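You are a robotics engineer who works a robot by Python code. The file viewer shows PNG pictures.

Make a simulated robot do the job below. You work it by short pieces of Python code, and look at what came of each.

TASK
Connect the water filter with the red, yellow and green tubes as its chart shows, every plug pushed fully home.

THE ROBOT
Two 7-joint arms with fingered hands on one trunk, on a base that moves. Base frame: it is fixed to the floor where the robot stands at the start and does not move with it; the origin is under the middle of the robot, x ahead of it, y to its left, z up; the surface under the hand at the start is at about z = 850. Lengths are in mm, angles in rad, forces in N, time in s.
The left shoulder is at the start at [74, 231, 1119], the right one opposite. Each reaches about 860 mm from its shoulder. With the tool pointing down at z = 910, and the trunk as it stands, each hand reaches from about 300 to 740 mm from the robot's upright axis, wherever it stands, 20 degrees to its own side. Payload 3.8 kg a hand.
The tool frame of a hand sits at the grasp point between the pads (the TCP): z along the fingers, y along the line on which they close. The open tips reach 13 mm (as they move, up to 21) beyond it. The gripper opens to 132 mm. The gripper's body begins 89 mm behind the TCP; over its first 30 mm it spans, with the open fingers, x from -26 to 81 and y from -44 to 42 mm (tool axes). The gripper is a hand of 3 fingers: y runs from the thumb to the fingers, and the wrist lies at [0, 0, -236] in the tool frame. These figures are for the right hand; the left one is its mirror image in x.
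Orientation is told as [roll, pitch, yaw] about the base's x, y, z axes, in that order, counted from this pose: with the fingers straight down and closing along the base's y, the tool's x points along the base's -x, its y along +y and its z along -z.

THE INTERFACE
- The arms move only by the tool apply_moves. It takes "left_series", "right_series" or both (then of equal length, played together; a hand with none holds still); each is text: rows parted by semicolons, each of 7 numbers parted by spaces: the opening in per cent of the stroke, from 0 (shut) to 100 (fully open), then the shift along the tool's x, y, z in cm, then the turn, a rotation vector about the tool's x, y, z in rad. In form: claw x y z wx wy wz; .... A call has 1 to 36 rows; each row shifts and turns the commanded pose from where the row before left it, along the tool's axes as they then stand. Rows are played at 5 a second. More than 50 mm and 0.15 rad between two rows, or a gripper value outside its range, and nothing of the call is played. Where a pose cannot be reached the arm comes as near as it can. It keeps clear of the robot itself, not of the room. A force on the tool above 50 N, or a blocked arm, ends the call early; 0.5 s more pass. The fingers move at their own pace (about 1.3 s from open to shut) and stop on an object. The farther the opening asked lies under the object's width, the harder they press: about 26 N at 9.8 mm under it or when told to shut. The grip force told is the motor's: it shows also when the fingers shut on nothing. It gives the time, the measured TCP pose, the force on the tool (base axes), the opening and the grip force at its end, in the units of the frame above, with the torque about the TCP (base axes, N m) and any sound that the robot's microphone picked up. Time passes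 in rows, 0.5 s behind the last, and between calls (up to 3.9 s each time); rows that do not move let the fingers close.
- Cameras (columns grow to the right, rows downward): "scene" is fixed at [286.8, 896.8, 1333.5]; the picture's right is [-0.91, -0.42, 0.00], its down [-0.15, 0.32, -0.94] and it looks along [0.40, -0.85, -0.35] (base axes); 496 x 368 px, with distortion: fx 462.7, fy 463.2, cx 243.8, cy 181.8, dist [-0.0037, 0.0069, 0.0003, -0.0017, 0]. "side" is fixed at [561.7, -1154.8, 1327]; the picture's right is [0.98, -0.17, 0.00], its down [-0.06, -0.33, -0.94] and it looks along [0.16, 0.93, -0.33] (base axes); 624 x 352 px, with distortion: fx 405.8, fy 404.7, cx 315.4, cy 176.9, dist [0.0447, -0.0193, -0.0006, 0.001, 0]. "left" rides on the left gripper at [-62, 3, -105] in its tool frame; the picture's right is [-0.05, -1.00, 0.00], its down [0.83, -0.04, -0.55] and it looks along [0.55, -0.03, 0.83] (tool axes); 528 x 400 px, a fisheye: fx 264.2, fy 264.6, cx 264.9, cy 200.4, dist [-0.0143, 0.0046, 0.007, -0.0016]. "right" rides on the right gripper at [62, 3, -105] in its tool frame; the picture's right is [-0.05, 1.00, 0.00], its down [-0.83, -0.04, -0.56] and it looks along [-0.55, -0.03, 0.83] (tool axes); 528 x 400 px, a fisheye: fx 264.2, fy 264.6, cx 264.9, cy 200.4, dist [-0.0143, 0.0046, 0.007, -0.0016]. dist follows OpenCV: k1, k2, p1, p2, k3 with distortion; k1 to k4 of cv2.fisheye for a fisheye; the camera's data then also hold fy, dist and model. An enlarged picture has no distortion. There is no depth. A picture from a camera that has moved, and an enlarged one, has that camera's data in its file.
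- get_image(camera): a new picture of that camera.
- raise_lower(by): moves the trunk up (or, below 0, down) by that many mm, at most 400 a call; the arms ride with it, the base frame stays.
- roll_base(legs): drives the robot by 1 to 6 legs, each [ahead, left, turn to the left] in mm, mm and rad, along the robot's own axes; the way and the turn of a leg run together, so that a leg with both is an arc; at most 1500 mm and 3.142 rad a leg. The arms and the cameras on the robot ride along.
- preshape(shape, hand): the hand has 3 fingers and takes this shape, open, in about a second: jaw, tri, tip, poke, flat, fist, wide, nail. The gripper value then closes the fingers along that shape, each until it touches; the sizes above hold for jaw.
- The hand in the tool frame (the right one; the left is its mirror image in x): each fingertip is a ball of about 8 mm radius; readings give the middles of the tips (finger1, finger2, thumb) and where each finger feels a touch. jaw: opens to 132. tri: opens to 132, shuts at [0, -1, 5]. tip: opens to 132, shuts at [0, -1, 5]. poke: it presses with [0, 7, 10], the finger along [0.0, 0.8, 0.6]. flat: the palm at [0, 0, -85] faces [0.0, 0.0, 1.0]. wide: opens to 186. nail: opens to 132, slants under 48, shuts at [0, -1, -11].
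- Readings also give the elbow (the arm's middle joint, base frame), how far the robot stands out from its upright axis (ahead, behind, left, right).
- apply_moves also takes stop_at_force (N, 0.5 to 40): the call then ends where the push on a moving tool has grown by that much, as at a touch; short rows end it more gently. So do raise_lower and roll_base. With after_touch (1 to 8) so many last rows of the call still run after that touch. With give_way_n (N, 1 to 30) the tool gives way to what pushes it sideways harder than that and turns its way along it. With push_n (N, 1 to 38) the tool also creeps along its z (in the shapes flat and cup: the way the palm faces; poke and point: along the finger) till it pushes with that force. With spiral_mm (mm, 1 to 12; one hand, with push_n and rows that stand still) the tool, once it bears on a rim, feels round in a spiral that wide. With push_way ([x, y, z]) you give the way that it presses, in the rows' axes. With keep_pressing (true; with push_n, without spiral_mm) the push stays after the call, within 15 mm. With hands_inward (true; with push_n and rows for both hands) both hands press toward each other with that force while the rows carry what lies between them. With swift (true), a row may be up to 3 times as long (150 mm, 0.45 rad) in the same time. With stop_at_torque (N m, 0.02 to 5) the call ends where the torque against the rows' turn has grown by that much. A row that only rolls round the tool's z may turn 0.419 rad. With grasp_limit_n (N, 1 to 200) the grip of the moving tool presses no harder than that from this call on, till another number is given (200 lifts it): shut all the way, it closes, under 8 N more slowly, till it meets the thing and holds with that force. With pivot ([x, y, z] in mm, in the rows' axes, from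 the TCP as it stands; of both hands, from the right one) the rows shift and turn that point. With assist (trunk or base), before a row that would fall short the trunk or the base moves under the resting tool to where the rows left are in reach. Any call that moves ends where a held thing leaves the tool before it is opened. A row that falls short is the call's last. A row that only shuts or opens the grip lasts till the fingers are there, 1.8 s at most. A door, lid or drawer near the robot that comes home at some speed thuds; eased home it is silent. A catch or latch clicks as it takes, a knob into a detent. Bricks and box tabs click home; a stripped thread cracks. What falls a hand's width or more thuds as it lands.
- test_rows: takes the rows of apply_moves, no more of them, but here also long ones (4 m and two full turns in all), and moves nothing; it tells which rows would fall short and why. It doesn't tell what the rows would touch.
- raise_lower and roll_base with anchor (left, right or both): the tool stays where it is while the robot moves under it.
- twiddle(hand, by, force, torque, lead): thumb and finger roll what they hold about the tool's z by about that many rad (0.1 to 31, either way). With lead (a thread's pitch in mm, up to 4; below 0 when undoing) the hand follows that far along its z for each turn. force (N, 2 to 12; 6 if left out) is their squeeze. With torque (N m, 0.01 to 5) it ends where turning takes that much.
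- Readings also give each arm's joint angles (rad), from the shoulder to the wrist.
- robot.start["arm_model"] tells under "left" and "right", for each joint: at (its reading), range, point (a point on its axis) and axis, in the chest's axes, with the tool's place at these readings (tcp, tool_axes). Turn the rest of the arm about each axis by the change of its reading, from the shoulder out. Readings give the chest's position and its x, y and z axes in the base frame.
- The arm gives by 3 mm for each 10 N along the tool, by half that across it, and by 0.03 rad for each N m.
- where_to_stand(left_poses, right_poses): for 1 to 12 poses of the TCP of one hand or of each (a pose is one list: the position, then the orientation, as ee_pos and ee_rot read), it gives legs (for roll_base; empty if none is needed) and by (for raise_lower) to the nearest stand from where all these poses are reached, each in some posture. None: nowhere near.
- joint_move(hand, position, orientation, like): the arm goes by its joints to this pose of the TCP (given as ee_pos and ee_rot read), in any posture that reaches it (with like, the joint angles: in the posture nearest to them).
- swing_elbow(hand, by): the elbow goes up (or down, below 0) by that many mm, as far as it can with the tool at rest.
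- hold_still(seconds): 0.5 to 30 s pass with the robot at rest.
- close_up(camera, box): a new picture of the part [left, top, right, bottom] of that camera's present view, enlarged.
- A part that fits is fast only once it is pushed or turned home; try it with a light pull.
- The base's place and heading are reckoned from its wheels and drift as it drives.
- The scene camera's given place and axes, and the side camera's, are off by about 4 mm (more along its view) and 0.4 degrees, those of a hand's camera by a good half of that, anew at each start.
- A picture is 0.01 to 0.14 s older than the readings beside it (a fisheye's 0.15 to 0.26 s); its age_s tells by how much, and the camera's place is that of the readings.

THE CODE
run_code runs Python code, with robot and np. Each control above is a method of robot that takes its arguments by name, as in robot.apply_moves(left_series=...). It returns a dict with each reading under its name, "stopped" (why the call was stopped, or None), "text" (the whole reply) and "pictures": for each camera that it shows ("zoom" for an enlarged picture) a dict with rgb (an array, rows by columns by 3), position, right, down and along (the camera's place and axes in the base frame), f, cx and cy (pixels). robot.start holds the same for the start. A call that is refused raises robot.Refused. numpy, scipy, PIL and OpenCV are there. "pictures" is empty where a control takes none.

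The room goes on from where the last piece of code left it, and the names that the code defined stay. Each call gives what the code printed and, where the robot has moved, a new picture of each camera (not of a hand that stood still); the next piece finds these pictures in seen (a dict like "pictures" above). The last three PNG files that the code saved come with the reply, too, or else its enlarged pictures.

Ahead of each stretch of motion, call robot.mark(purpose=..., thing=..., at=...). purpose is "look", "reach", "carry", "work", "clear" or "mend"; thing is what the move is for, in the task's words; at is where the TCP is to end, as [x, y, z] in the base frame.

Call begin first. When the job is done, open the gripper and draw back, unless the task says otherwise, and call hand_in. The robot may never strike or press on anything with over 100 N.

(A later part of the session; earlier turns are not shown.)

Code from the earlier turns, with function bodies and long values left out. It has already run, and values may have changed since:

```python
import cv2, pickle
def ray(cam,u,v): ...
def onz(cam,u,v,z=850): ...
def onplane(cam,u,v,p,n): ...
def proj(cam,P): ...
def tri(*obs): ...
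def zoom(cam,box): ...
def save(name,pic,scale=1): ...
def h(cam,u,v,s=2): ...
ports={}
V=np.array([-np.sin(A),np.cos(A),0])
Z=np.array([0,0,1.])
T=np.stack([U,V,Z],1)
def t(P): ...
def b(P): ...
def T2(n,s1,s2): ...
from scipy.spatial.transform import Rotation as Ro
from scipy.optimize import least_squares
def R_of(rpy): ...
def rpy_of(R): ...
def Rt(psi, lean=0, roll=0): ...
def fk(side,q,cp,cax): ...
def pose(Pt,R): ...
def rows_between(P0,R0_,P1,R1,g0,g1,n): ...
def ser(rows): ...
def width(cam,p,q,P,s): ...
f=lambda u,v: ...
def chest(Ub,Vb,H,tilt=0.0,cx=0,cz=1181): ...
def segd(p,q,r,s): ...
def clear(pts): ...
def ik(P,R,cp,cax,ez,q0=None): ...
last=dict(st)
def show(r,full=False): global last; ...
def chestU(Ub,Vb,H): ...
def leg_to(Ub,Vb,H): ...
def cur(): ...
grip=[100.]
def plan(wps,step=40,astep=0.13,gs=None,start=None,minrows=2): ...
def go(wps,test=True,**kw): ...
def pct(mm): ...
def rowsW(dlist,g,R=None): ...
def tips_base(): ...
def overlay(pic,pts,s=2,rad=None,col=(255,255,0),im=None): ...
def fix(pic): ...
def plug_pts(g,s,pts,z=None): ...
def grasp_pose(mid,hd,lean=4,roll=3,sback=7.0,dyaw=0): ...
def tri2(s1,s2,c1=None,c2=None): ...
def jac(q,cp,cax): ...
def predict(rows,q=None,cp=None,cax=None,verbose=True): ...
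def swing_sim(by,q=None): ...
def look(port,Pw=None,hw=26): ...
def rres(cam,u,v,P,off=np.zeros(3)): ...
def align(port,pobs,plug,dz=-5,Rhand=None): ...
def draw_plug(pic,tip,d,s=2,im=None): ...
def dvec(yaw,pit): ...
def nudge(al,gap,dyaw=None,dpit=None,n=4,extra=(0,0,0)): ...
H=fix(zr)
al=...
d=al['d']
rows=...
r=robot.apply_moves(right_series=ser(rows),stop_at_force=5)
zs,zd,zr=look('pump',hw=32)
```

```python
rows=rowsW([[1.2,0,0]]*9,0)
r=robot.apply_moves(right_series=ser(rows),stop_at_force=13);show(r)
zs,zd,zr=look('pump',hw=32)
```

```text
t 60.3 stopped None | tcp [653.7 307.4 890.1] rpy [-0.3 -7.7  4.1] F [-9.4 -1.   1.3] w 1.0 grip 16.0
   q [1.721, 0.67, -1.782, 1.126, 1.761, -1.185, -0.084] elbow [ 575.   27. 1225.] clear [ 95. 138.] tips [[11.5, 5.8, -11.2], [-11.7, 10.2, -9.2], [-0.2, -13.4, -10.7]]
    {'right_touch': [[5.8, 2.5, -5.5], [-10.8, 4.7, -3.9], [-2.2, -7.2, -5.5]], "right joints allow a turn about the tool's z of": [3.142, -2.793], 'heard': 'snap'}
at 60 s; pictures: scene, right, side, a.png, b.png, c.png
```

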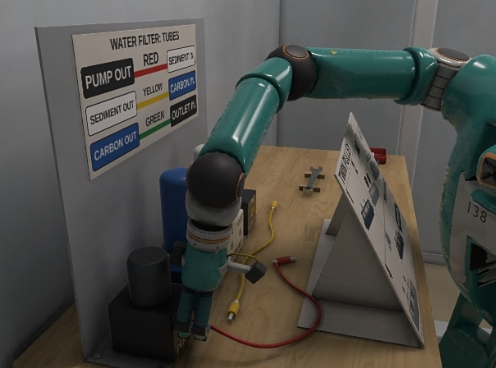

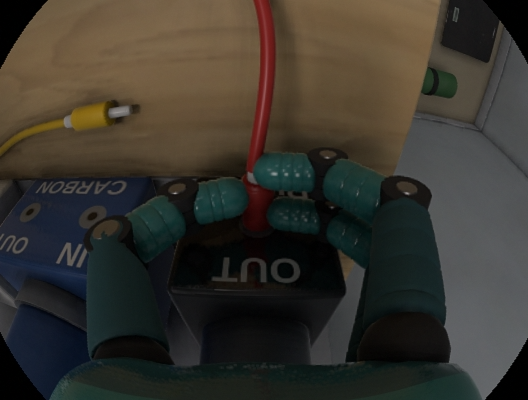

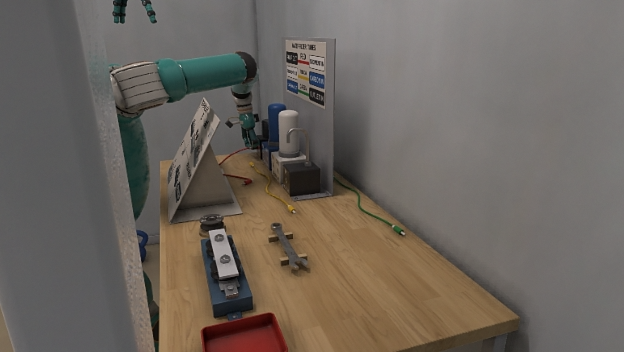

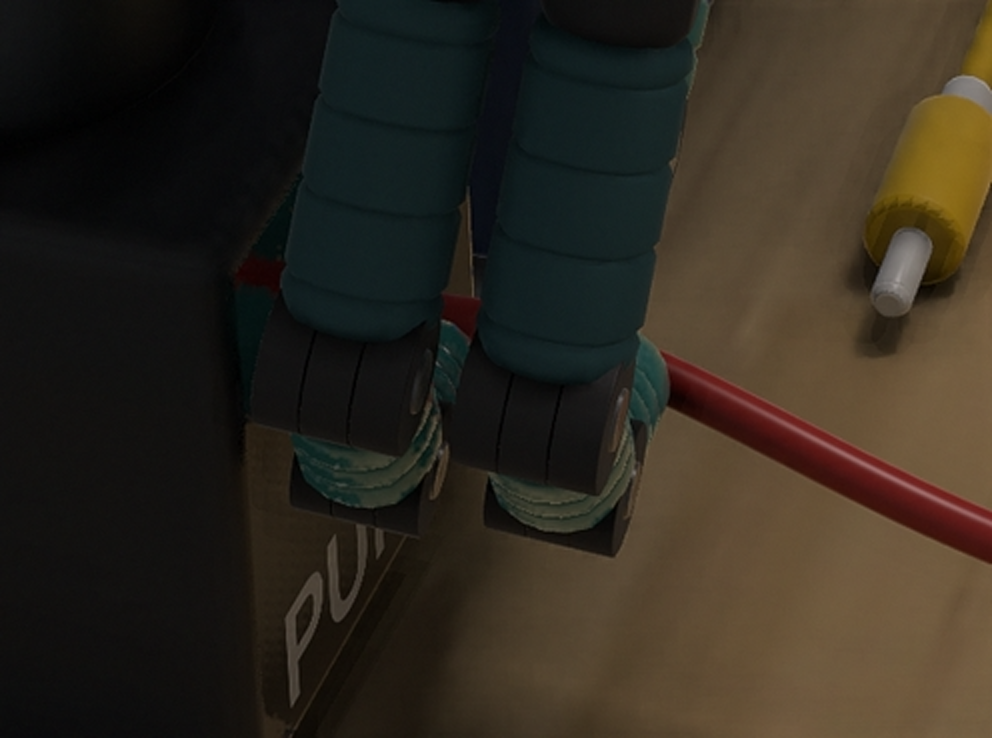

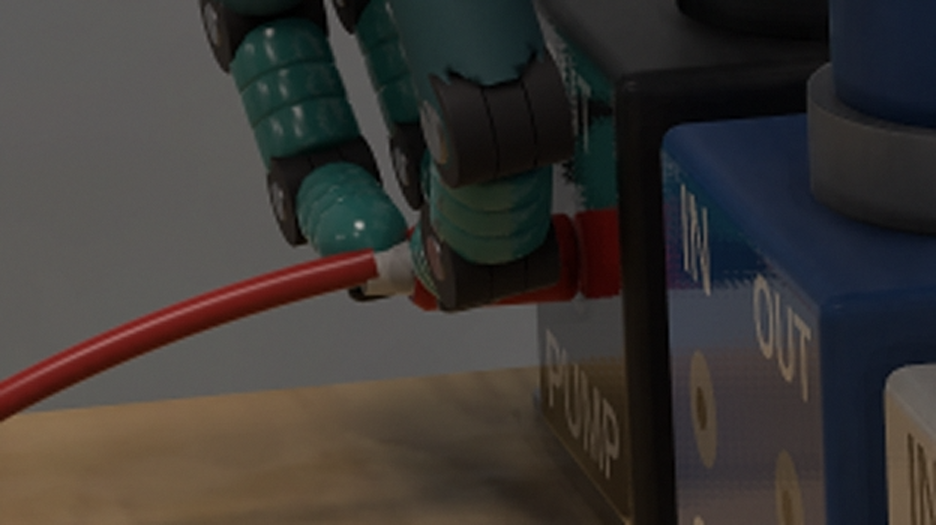

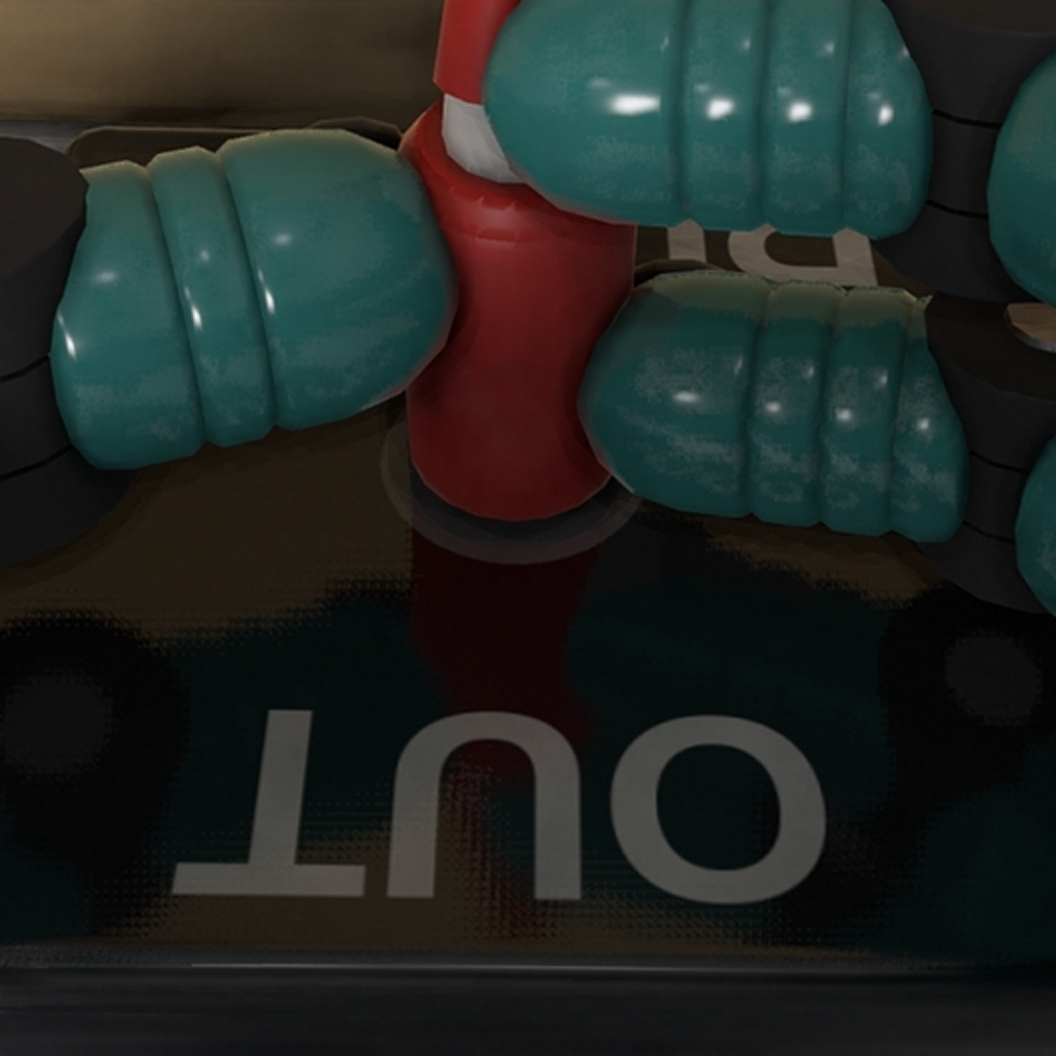

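```python
a1=zoom('scene',[255,235,325,290]);save('a.png',a1,2)
a2=zoom('side',[218,162,278,198]);save('b.png',a2,1.5)
a3=zoom('right',[0,0,528,400])
```

```text
at 60 s; pictures: a.png, b.png
```

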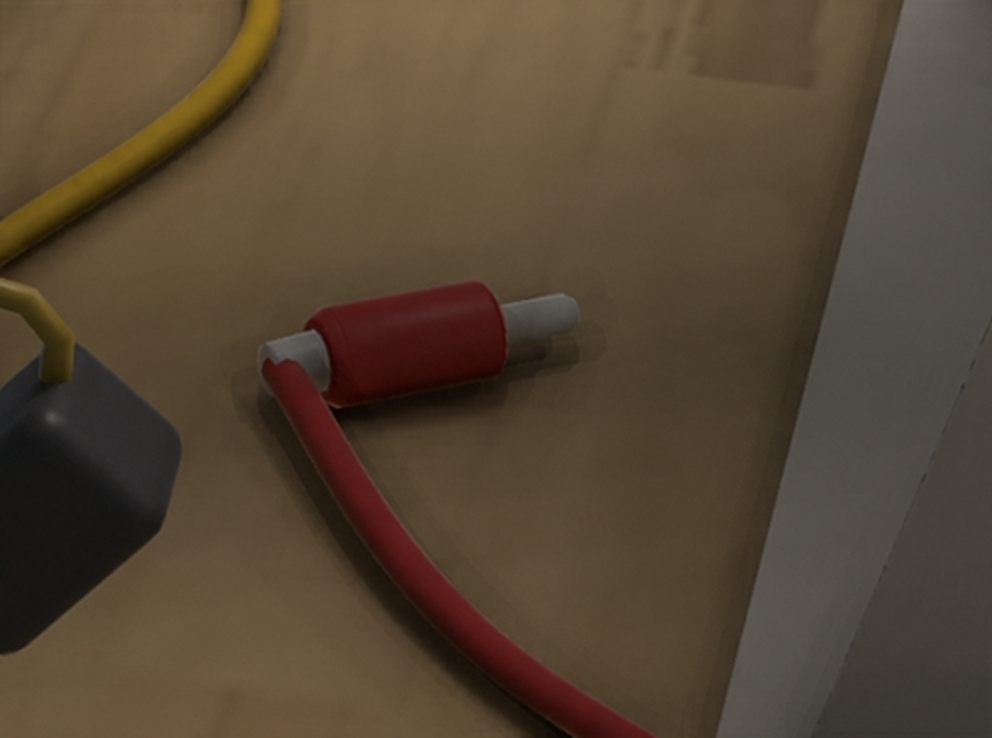

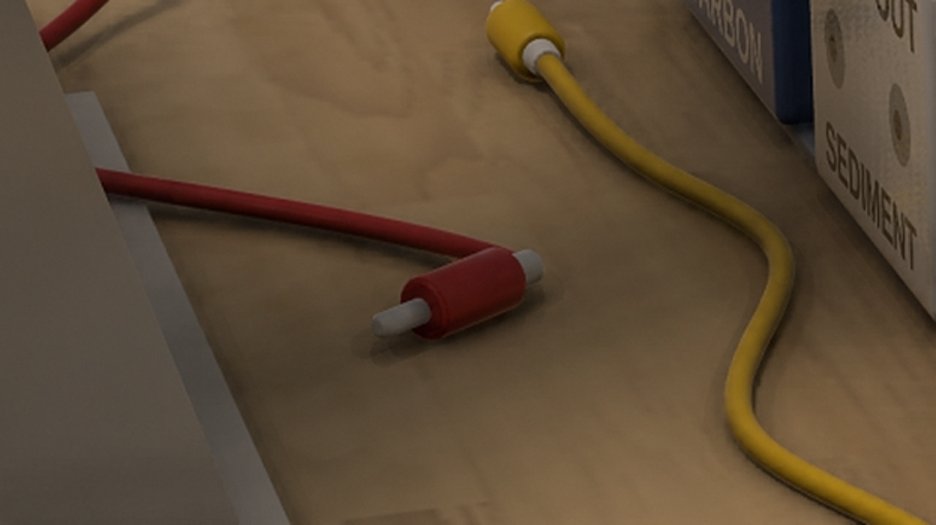

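```python
tt=[tri2(h(a1,*p,2)[1:],h(a2,*q,1.5)[1:],a1,a2) for p,q in [((573,312),(379,325)),((490,328),(421,309)),((322,357),(508,273)),((270,366),(536,264))]]
for x in tt: print(x)
d=tt[0][0]-tt[3][0];print('heading',np.degrees(np.arctan2(d[1],d[0])))
for u,v in [(300,405),(380,530),(480,640),(620,730)]: print('tube',t(onz(*h(a1,u,v,2),z=857.5)))
for u,v in [(10,240),(150,150),(255,50)]: print('yellow',t(onz(*h(a1,u,v,2),z=857.5)))
for u,v in [(550,65),(640,155),(760,235),(745,400)]: print('yellow',t(onz(*h(a2,u,v,1.5),z=857.5)))
for u,v in [(903,0),(718,735)]: print('plate',t(onz(*h(a1,u,v,2),z=858)))
```

```text
(array([550.3,  16.8, 861.8]), [0.01, 0.01])
(array([561.3,  24.5, 861.6]), [0.21, 0.21])
(array([584. ,  40.1, 862. ]), [0.04, 0.04])
(array([591.2,  44.2, 861.8]), [0.23, 0.23])
heading -146.16719934896616
tube [585.8  46.9 857.5]
tube [567.9  77.5 857.5]
tube [549.2 101.7 857.5]
tube [527.2 118.4 857.5]
yellow [639.1  10.4 857.5]
yellow [624.6 -23.6 857.5]
yellow [615.6 -61.5 857.5]
yellow [627.2 203.6 857.5]
yellow [633.5 125.4 857.5]
yellow [647.5  58.3 857.5]
yellow [619.2 -45.7 857.5]
plate [ 514.6 -106.6  858. ]
plate [514.2 116.8 858. ]
at 60 s; pictures: none, as the robot has not moved
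```

```python
OPEN=pct(26)
def release(back=4.0):
    rows=rowsW([[-back,0,0]],0)+[[OPEN,0,0,0,0,0,0]]
    r=robot.apply_moves(right_series=ser(rows));grip[0]=OPEN;show(r)
robot.mark(purpose='clear',thing='red tube plug in pump OUT',at=[float(x) for x in b([640,306,930])])
release()
Pg,Rg,_=grasp_pose(np.array([577,25,858.]),-146,lean=3,roll=1,sback=7.5);print(Pg)
wps=[([644,307,925],Rt(3,7),OPEN),([608,255,958],Rt(-35,5),OPEN),([582,130,950],Rt(-105,3),OPEN),([Pg[0],Pg[1],884],Rg,OPEN)]
rows,tr=plan(wps,step=35,astep=0.14);print(len(rows));predict(rows)
print(robot.test_rows(right_series=ser(rows))['text'])
```

```text
t 61.6 stopped None | tcp [654.3 304.5 890.8] rpy [-0.2 -7.9  4.1] F [0.  0.7 0.7] w 26.3 grip 0.1
   q [1.723, 0.675, -1.78, 1.134, 1.756, -1.187, -0.077] elbow [ 580.   23. 1224.] clear [ 96. 140.] tips [[11.8, 21.8, -10.7], [-11.5, 21.4, -11.3], [0.3, -23.3, -12.3]]
    {"right joints allow a turn about the tool's z of": [3.142, -2.793]}
[583.5  27.6 850.1]
22
3 [625. 292. 949.] elbow [ 579.   11. 1267.] [119. 150.] 1.84 0.75 -1.77 1.28 1.83 -1.28 0.32
7 [604. 239. 958.] elbow [ 592.  -30. 1292.] [130. 143.] 1.89 0.90 -1.83 1.53 1.87 -1.26 0.93
11 [593. 186. 956.] elbow [ 600.  -74. 1307.] [136. 137.] 1.93 1.04 -1.90 1.73 1.89 -1.20 1.49
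15 [582. 126. 949.] elbow [ 604. -129. 1318.] [140. 131.] 1.97 1.21 -1.99 1.94 1.86 -1.13 2.04
19 [583.  50. 901.] elbow [ 606. -186. 1305.] [134. 119.] 1.93 1.38 -2.13 2.11 1.71 -1.00 2.57
21 [584.  29. 884.] elbow [ 605. -200. 1299.] [131. 120.] 1.90 1.42 -2.16 2.13 1.66 -0.96 2.70
every row is in reach
right fingertips at the last pose, as now bent (base frame): [[594.0, 121.0, 894.0], [576.0, 105.0, 895.0], [555.0, 145.0, 895.0]]
at 62 s; pictures: scene, right, side
```

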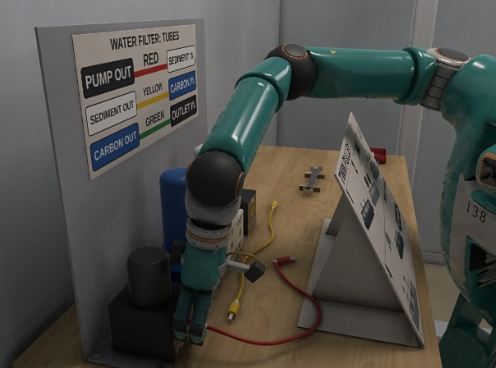

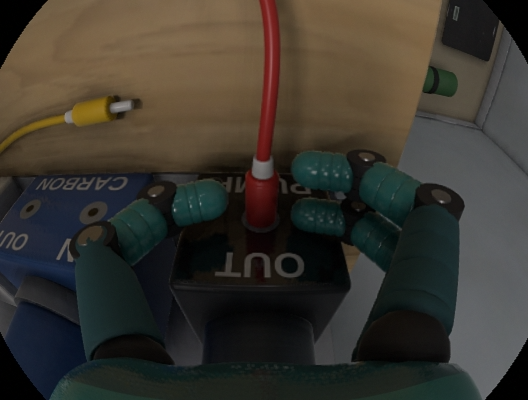

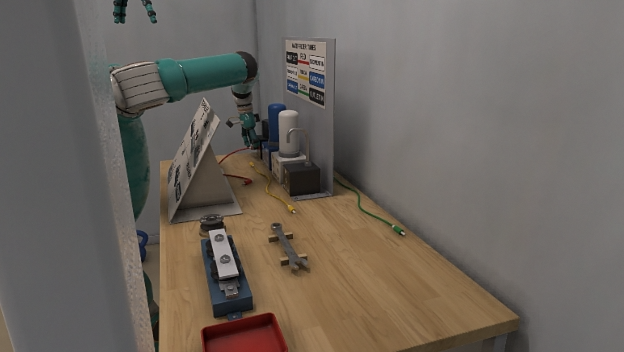

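```python
zr=zoom('right',[220,170,300,260]);save('b.png',zr,1.5)
robot.mark(purpose='reach',thing='red tube, second plug',at=[float(x) for x in b(Pg)])
r=robot.apply_moves(right_series=ser(rows+[[OPEN,0,0,0,0,0,0]]));show(r)
g6=zoom('right',[180,90,340,250]);save('a.png',overlay(fix(g6),tips_base(),2,8))
```

```text
t 66.6 stopped None | tcp [584.3  29.7 885.3] rpy [   0.6   -3.  -146.3] F [-1.  -0.4 -0.8] w 26.7 grip 0.1
   q [1.892, 1.419, -2.166, 2.122, 1.662, -0.956, 2.688] elbow [ 603. -201. 1299.] clear [132. 122.] tips [[11.8, 21.8, -10.7], [-11.5, 21.4, -11.3], [0.3, -23.3, -12.3]]
    {"right joints allow a turn about the tool's z of": [0.349, -5.585]}
at 67 s; pictures: scene, right, side, b.png, a.png
```

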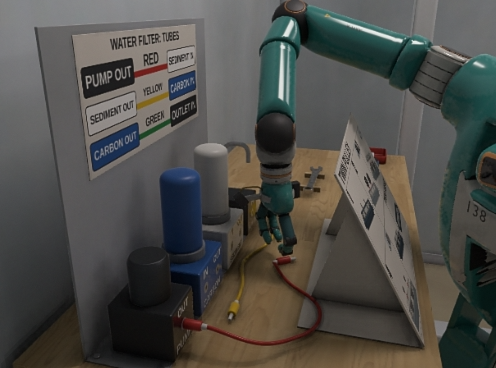

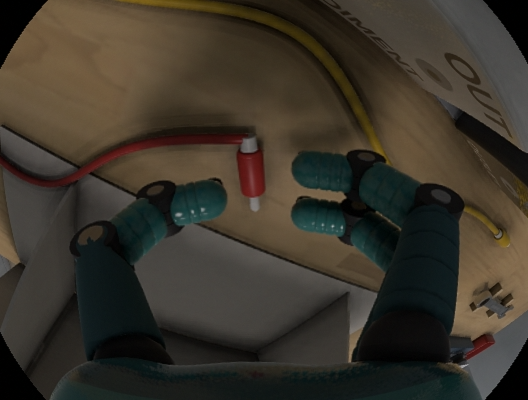

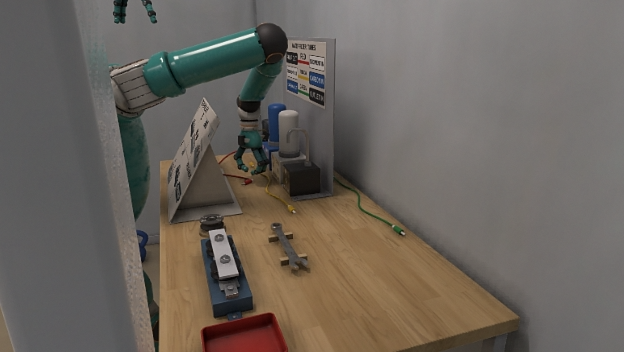

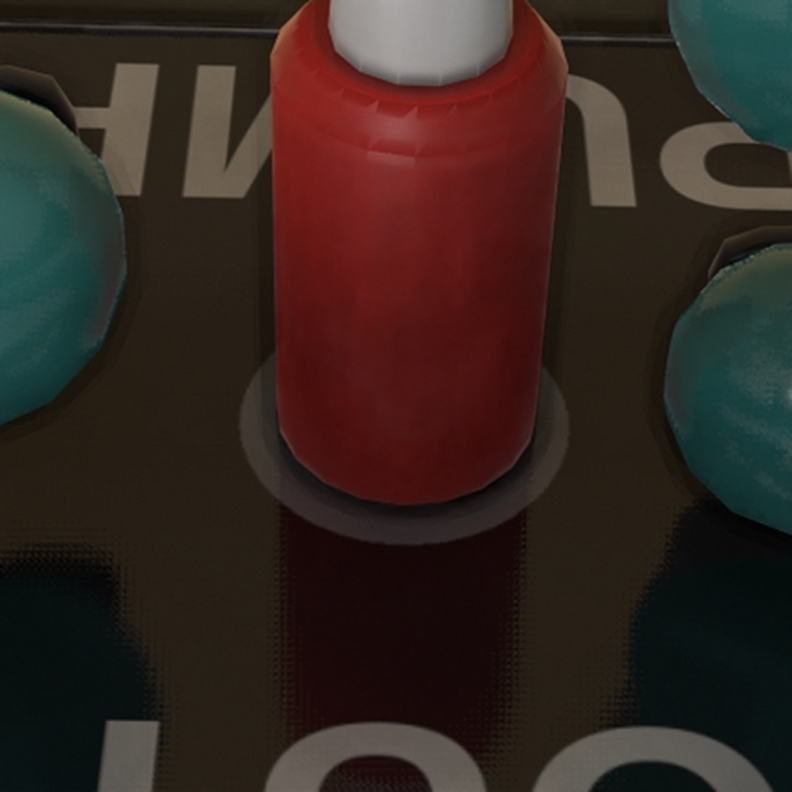

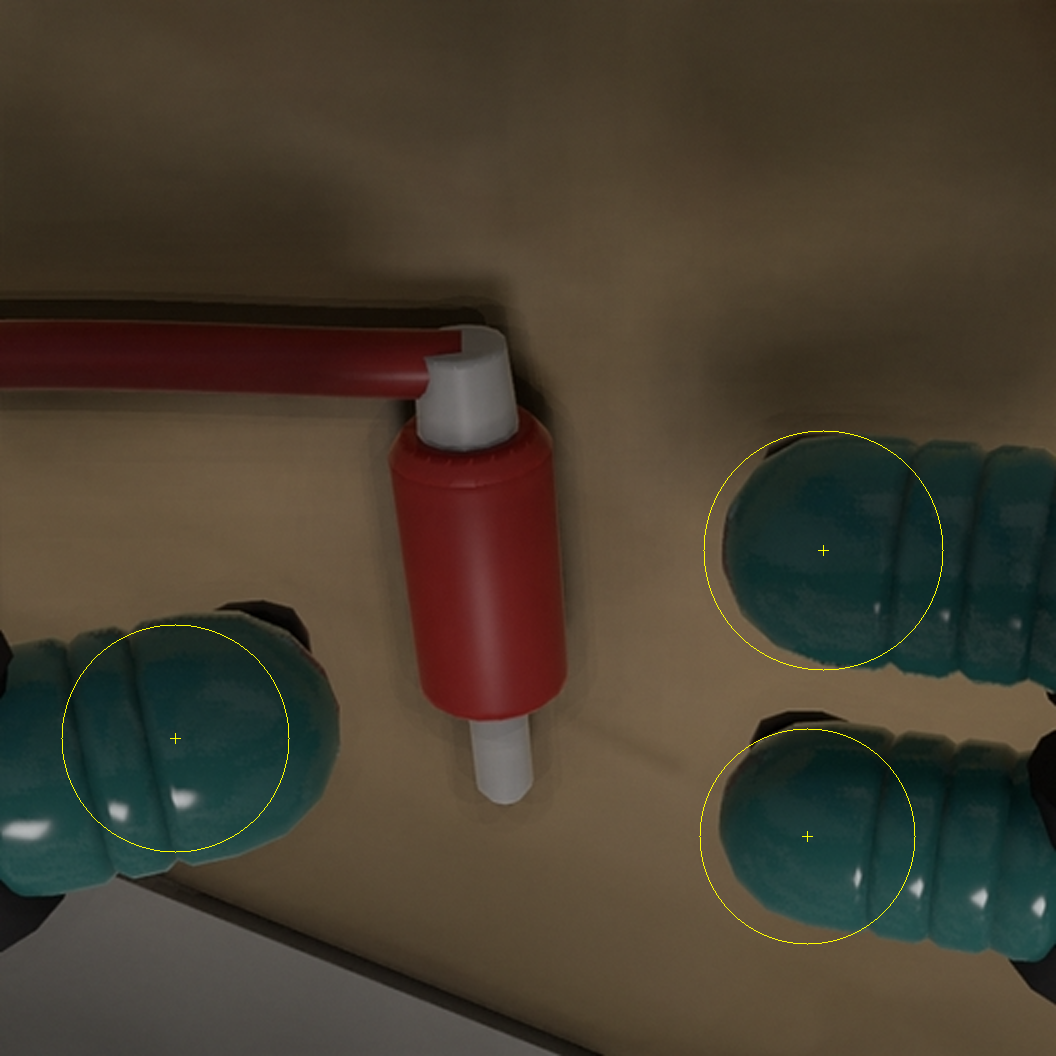

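```python
P=plug_pts(g6,2,[(505,780),(495,678),(471,456),(463,348)])
hd=np.degrees(np.arctan2(*(P[0]-P[3])[1::-1]))
def grasp_pose(mid,hd,lean=4,roll=1.2,sback=7.0,dyaw=1.5):
    d=np.array([np.cos(np.radians(hd)),np.sin(np.radians(hd)),0]);R=Rt(hd+dyaw,lean,roll)
    c=np.array(mid)-sback*d;M=T.T@R
    Pt=c-M@np.array([0,-1.0,-11.5]);Pt[2]=847.7
    return Pt,R
Pg,Rg=grasp_pose((P[1]+P[2])/2,hd,lean=3);print(Pg)
rcn=fix(seen['right'])
def intool(Pb,Pt,R): return R.T@(Pb-b(Pt))
for u,v in [(335,70),(355,110),(372,145),(385,168),(470,212)]: print('yellow',intool(onz(rcn,u,v,853),Pg,Rg))
for u,v in [(230,139),(190,139),(140,145),(100,160)]: print('red',intool(onz(rcn,u,v,854),Pg,Rg))
```

```text
[array([552.9,  13. ]), array([563.6,  20.2]), array([583.6,  33.8]), array([592.2,  39.4])] heading -146.1
[579.6  29.5 847.7]
yellow [48.1 46.1 -6.9]
yellow [26.  57.8 -5.5]
yellow [ 4.4 70.2 -4.1]
yellow [-11.8  81.4  -3. ]
yellow [-58.4 178.4   1.5]
red [ 13.6 -11.1  -7.3]
red [ 16.4 -33.5  -7.9]
red [ 17.3 -65.1  -8.6]
red [ 12.1 -98.   -9. ]
at 67 s; pictures: none, as the robot has not moved
```

```python
def pick(Pg,Rg,op=None):
    op=grip[0] if op is None else op
    rows,_=plan([(Pg+[0,0,14],Rg,op),(Pg+[0,0,3.5],Rg,op)],step=14)
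    r=robot.apply_moves(right_series=ser(rows));grip[0]=op;show(r)
    e=Pg-t(cur()[0])
    rows=rowsW([[e[0],e[1],-1.5]]+[[0,0,-1.2]]*7,op)
    r=robot.apply_moves(right_series=ser(rows),stop_at_force=2.0);show(r)
    return r
def shut():
    r=robot.apply_moves(right_series=ser([[0,0,0,0,0,0,0]]*2),push_n=3,grasp_limit_n=5);grip[0]=0;show(r)
    g=zoom('right',[180,130,340,270]);save('a.png',g,2);return g
r=pick(Pg,Rg)
if r['stopped'] and abs(last['right_ee_pos'][2]-847.7)<2.5: g8=shut()
else: save('a.png',zoom('right',[140,110,380,290]),2)
```

```text
t 68.0 stopped None | tcp [579.5  29.3 849.7] rpy [   1.2   -3.3 -144.6] F [0.3 0.4 1.1] w 26.7 grip 0.1
   q [1.81, 1.353, -2.173, 2.107, 1.581, -0.894, 2.728] elbow [ 612. -184. 1284.] clear [123. 118.] tips [[11.8, 21.8, -10.7], [-11.5, 21.4, -11.3], [0.3, -23.3, -12.3]]
    {"right joints allow a turn about the tool's z of": [0.175, -5.76]}
t 69.3 stopped stopped in row 4 (right hand): the force on the tool changed by as much as was asked; the commanded pose now lies on the row's line, as far along as the tool got | tcp [578.3  28.1 847.7] rpy [   1.2   -3.3 -144.5] F [-0.1  0.5  0.6] w 26.6 grip 0.1
   q [1.803, 1.347, -2.171, 2.103, 1.578, -0.888, 2.731] elbow [ 616. -184. 1286.] clear [122. 118.] tips [[12.8, 21.3, -11.3], [-11.5, 21.4, -11.3], [-0.3, -22.3, -12.0]]
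    {'right_touch': [None, None, [3.0, -19.9, -3.0]], "right joints allow a turn about the tool's z of": [0.175, -5.76], 'stopped in row 4 (right hand)': "the force on the tool changed by as much as was asked; the commanded pose now lies on the row's line, as far along as the tool got"}
t 71.4 stopped None | tcp [578.4  28.9 846.4] rpy [   1.2   -3.3 -144.6] F [-0.6  0.8  2.5] w 9.2 grip 4.9
   q [1.801, 1.346, -2.171, 2.103, 1.574, -0.888, 2.733] elbow [ 613. -181. 1279.] clear [122. 118.] tips [[11.8, 11.0, -11.2], [-12.3, 11.5, -10.9], [0.0, -14.9, -11.8]]
    {'left_mean force': [-0.03, 0.18, -0.17], 'right_mean force': [0.11, 0.22, 3.27], 'right_touch': [[9.8, 6.5, -7.7], [-10.8, 4.9, -11.4], [0.1, -9.7, -10.2]], "right joints allow a turn about the tool's z of": [0.175, -5.76]}
at 71 s; pictures: scene, right, side, a.png
```

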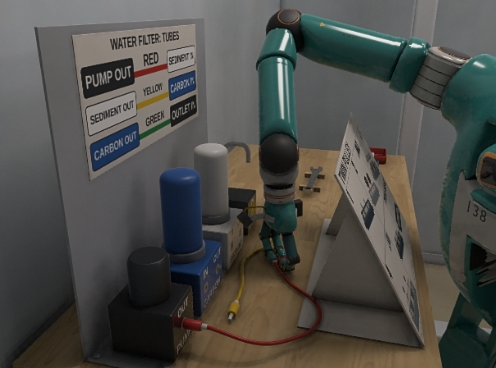

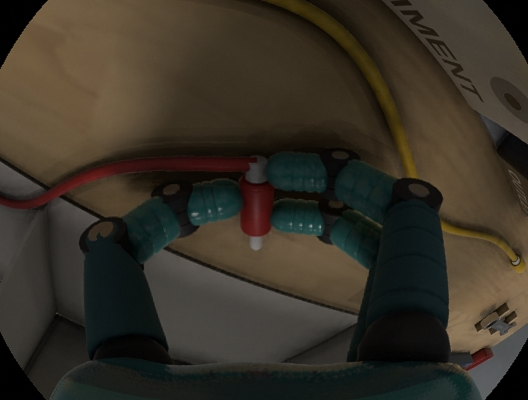

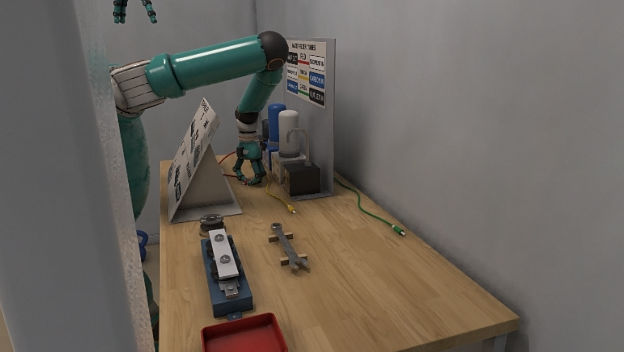

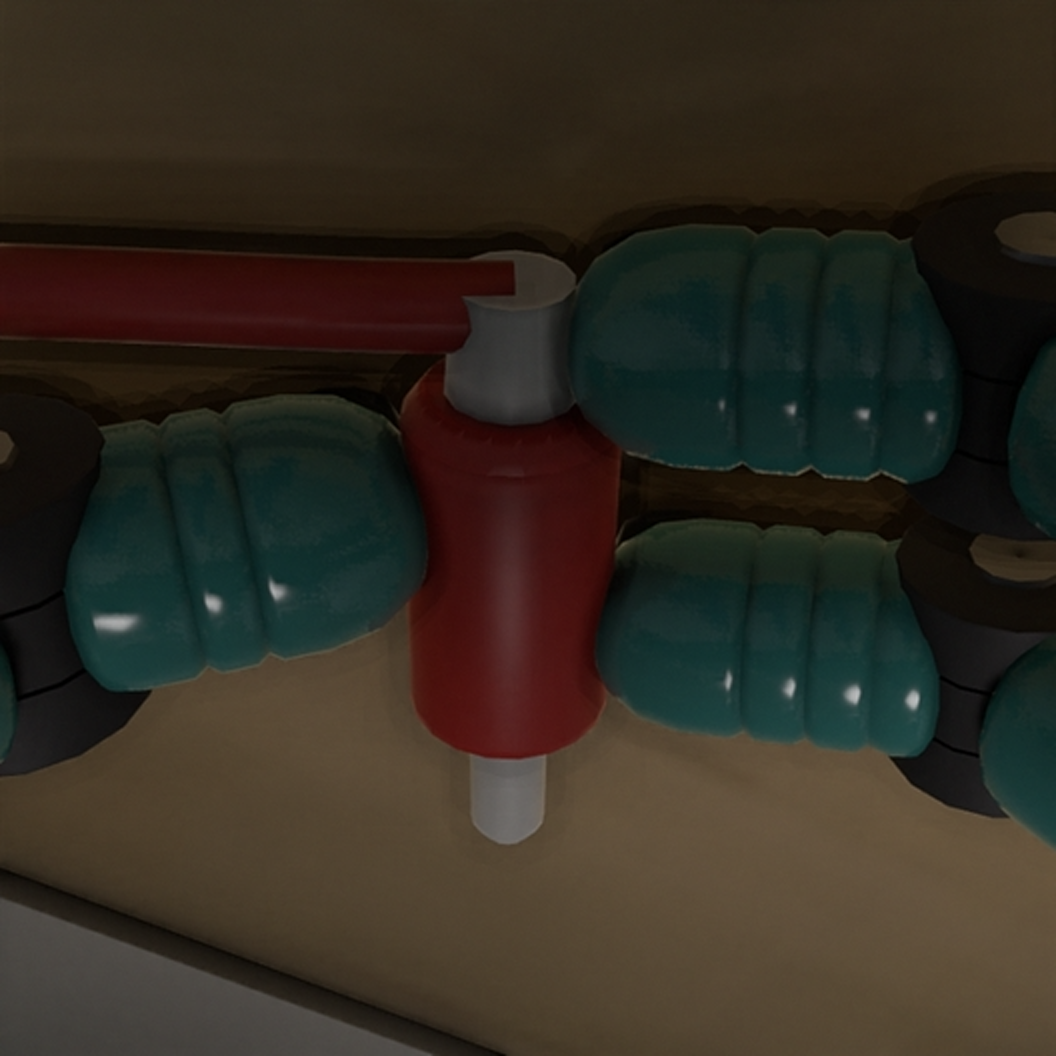

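```python
robot.mark(purpose='carry',thing='red tube, second plug to sediment IN',at=[float(x) for x in b([620,59,890])])
Pc,Rc=cur()
wps=[(t(Pc)+[0,0,22],Rc,0),([588,48,900],Rt(-75,5),0),([620,59,890],Rt(4,8),0)]
rows,tr=plan(wps,step=9,astep=0.14);print(len(rows));predict(rows)
r=robot.apply_moves(right_series=ser([[0]*7]*2+rows+[[0]*7]),grasp_limit_n=16);show(r)
zs,zd,zr=look('sin',hw=32)
```

```text
23
3 [578.  29. 874.] elbow [ 607. -192. 1294.] [129. 114.] 1.86 1.39 -2.16 2.13 1.62 -0.95 2.58
7 [582.  38. 893.] elbow [ 606. -187. 1301.] [133. 112.] 1.90 1.37 -2.13 2.12 1.65 -1.02 2.04
11 [588.  48. 900.] elbow [ 606. -179. 1304.] [134. 111.] 1.91 1.35 -2.10 2.11 1.65 -1.05 1.52
15 [597.  54. 900.] elbow [ 607. -176. 1303.] [134. 106.] 1.91 1.34 -2.10 2.12 1.57 -1.05 1.03
19 [611.  58. 895.] elbow [ 607. -181. 1301.] [133. 109.] 1.90 1.36 -2.12 2.12 1.49 -1.00 0.51
22 [620.  59. 890.] elbow [ 607. -186. 1299.] [132. 115.] 1.89 1.37 -2.13 2.11 1.46 -0.96 0.23
t 76.8 stopped None | tcp [619.4  58.5 890.2] rpy [-0.1 -8.3  4.3] F [-0.   0.3 -0.4] w 6.2 grip 11.6
   q [1.899, 1.37, -2.133, 2.117, 1.45, -0.965, 0.237] elbow [ 607. -184. 1298.] clear [131. 114.] tips [[11.8, 9.6, -11.3], [-12.0, 11.1, -10.3], [0.4, -14.5, -11.1]]
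    {'right_touch': [[8.2, 4.7, -10.3], [-10.7, 4.5, -10.6], [-1.0, -7.6, -11.8]], "right joints allow a turn about the tool's z of": [2.793, -3.142]}
at 77 s; pictures: scene, right, side, a.png, b.png, c.png
```

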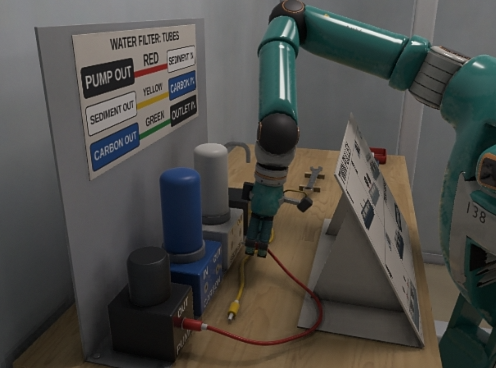

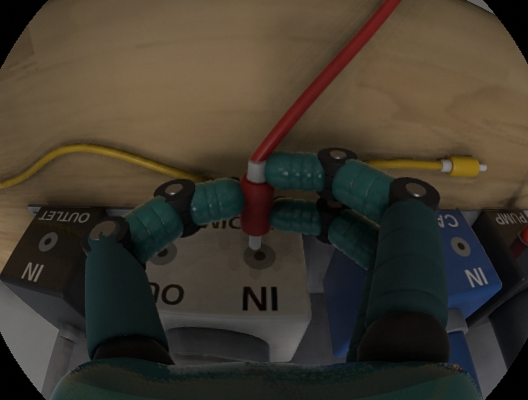

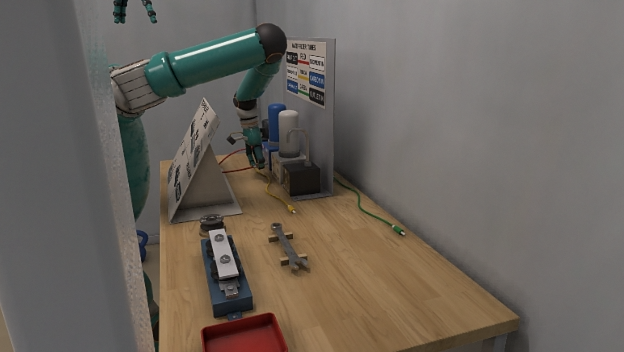

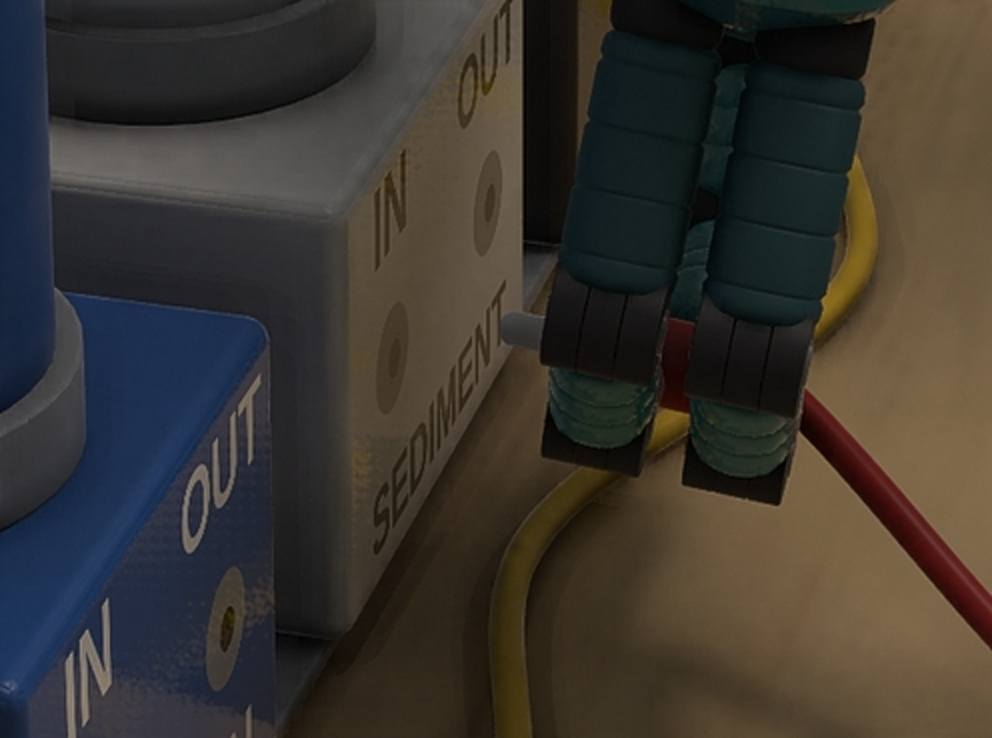

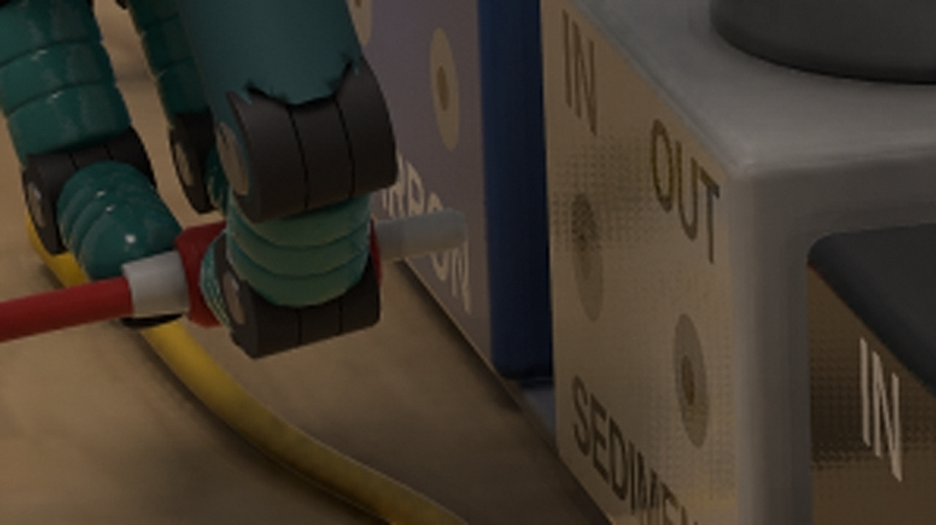

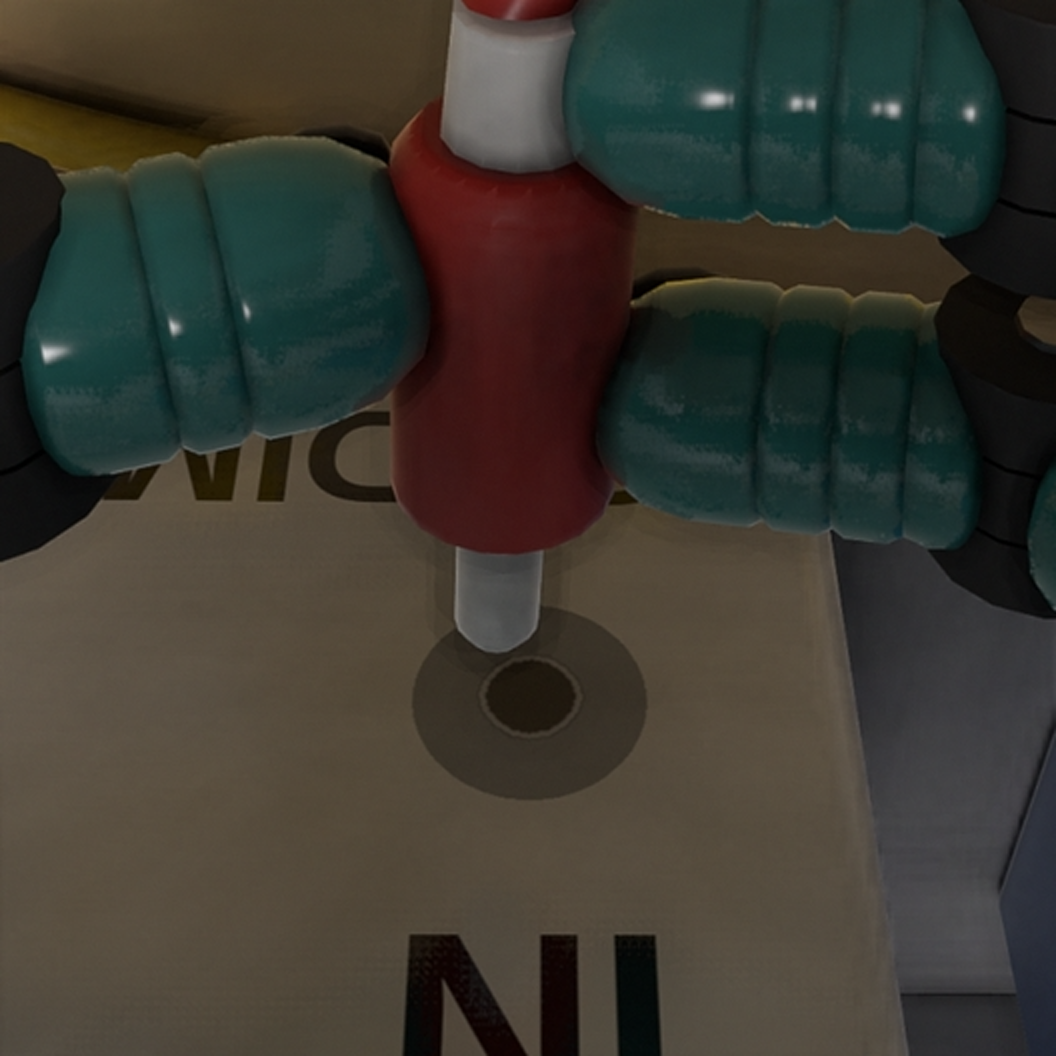

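```python
H=fix(zr)
al=align('sin',[h(H,531,697),h(zs,393,358),h(zd,586,257,1.5)],
  [(0,*h(H,497,622)),(14,*h(H,503,482)),(41,*h(H,514,140)),(0,*h(zs,504,328)),(0,*h(zd,463,229,1.5)),(14,*h(zd,380,242,1.5)),(41,*h(zd,185,280,1.5)),(50,*h(zd,128,290,1.5))])
save('c.png',draw_plug(H,b(al['tip']),dvec(al['yaw'],al['pitch'])))
save('b.png',draw_plug(zd,ports['sin']+b(al['d']),dvec(al['yaw'],al['pitch']),1.5))
```

```text
tip-port [-18.6  -2.6   7.1] yaw -1.5 pitch 5.2 offset [ 2.5 -6.7 -5. ] res [-0.  -0.   0.2  0.2  0.2 -0.2  0.  -0.1  0.1  0.2 -0.1 -0.   0.   0.
  0.5 -0.2 -1.1  0.4  0.7 -0.2  0.   0.   0.  -0.1 -0.2 -0. ]
tip in tool [-34.7  -4.5  -6.3] port (robot) [671.7  59.1 894.3]
at 77 s; pictures: c.png, b.png
```

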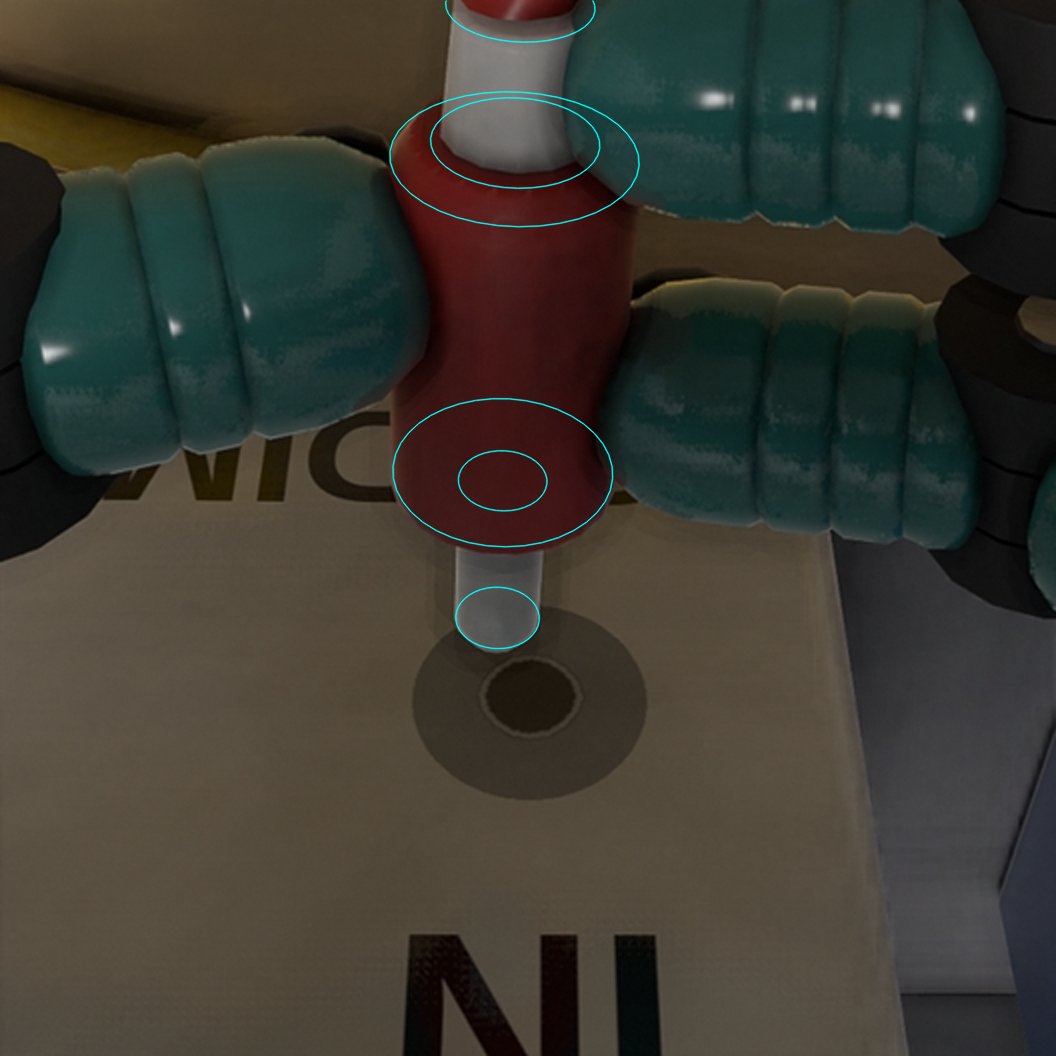

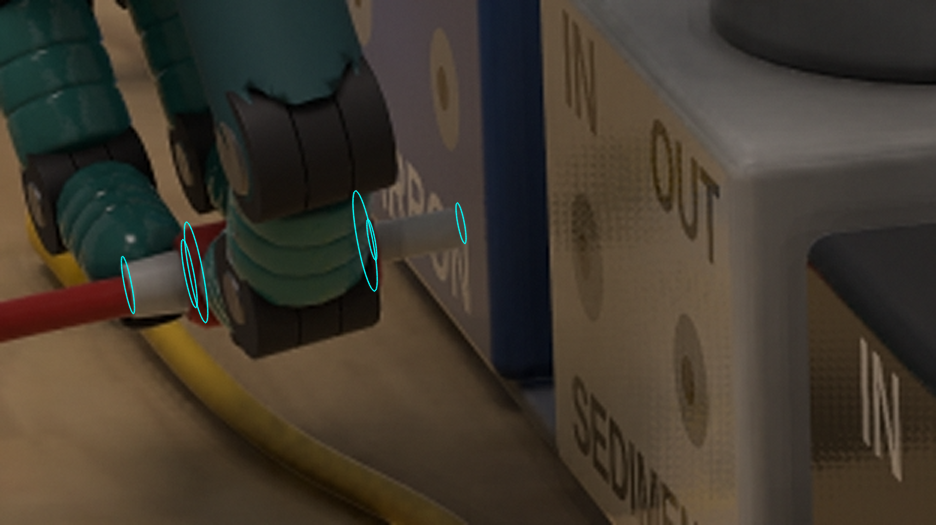

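```python
robot.mark(purpose='work',thing='red tube plug into sediment IN',at=[float(x) for x in b([650,59,885])])
r=nudge(al,4,dpit=-4.8)
zs,zd,zr=look('sin',hw=32)
```

```text
t 77.9 stopped None | tcp [633.4  60.7 885.5] rpy [ 0.5 -3.6  5.2] F [-0.   0.5  0.9] w 6.2 grip 10.9
   q [1.864, 1.377, -2.108, 2.005, 1.607, -0.941, 0.03] elbow [ 610. -186. 1290.] clear [128. 147.] tips [[11.8, 9.6, -11.3], [-12.0, 11.1, -10.3], [0.4, -14.5, -11.1]]
    {'right_touch': [[8.2, 5.2, -11.0], [-11.0, 3.9, -11.3], [-1.2, -8.5, -12.1]], "right joints allow a turn about the tool's z of": [2.967, -2.967]}
aimed [633.1  60.2 885.9]
at 78 s; pictures: scene, right, side, a.png, b.png, c.png
```

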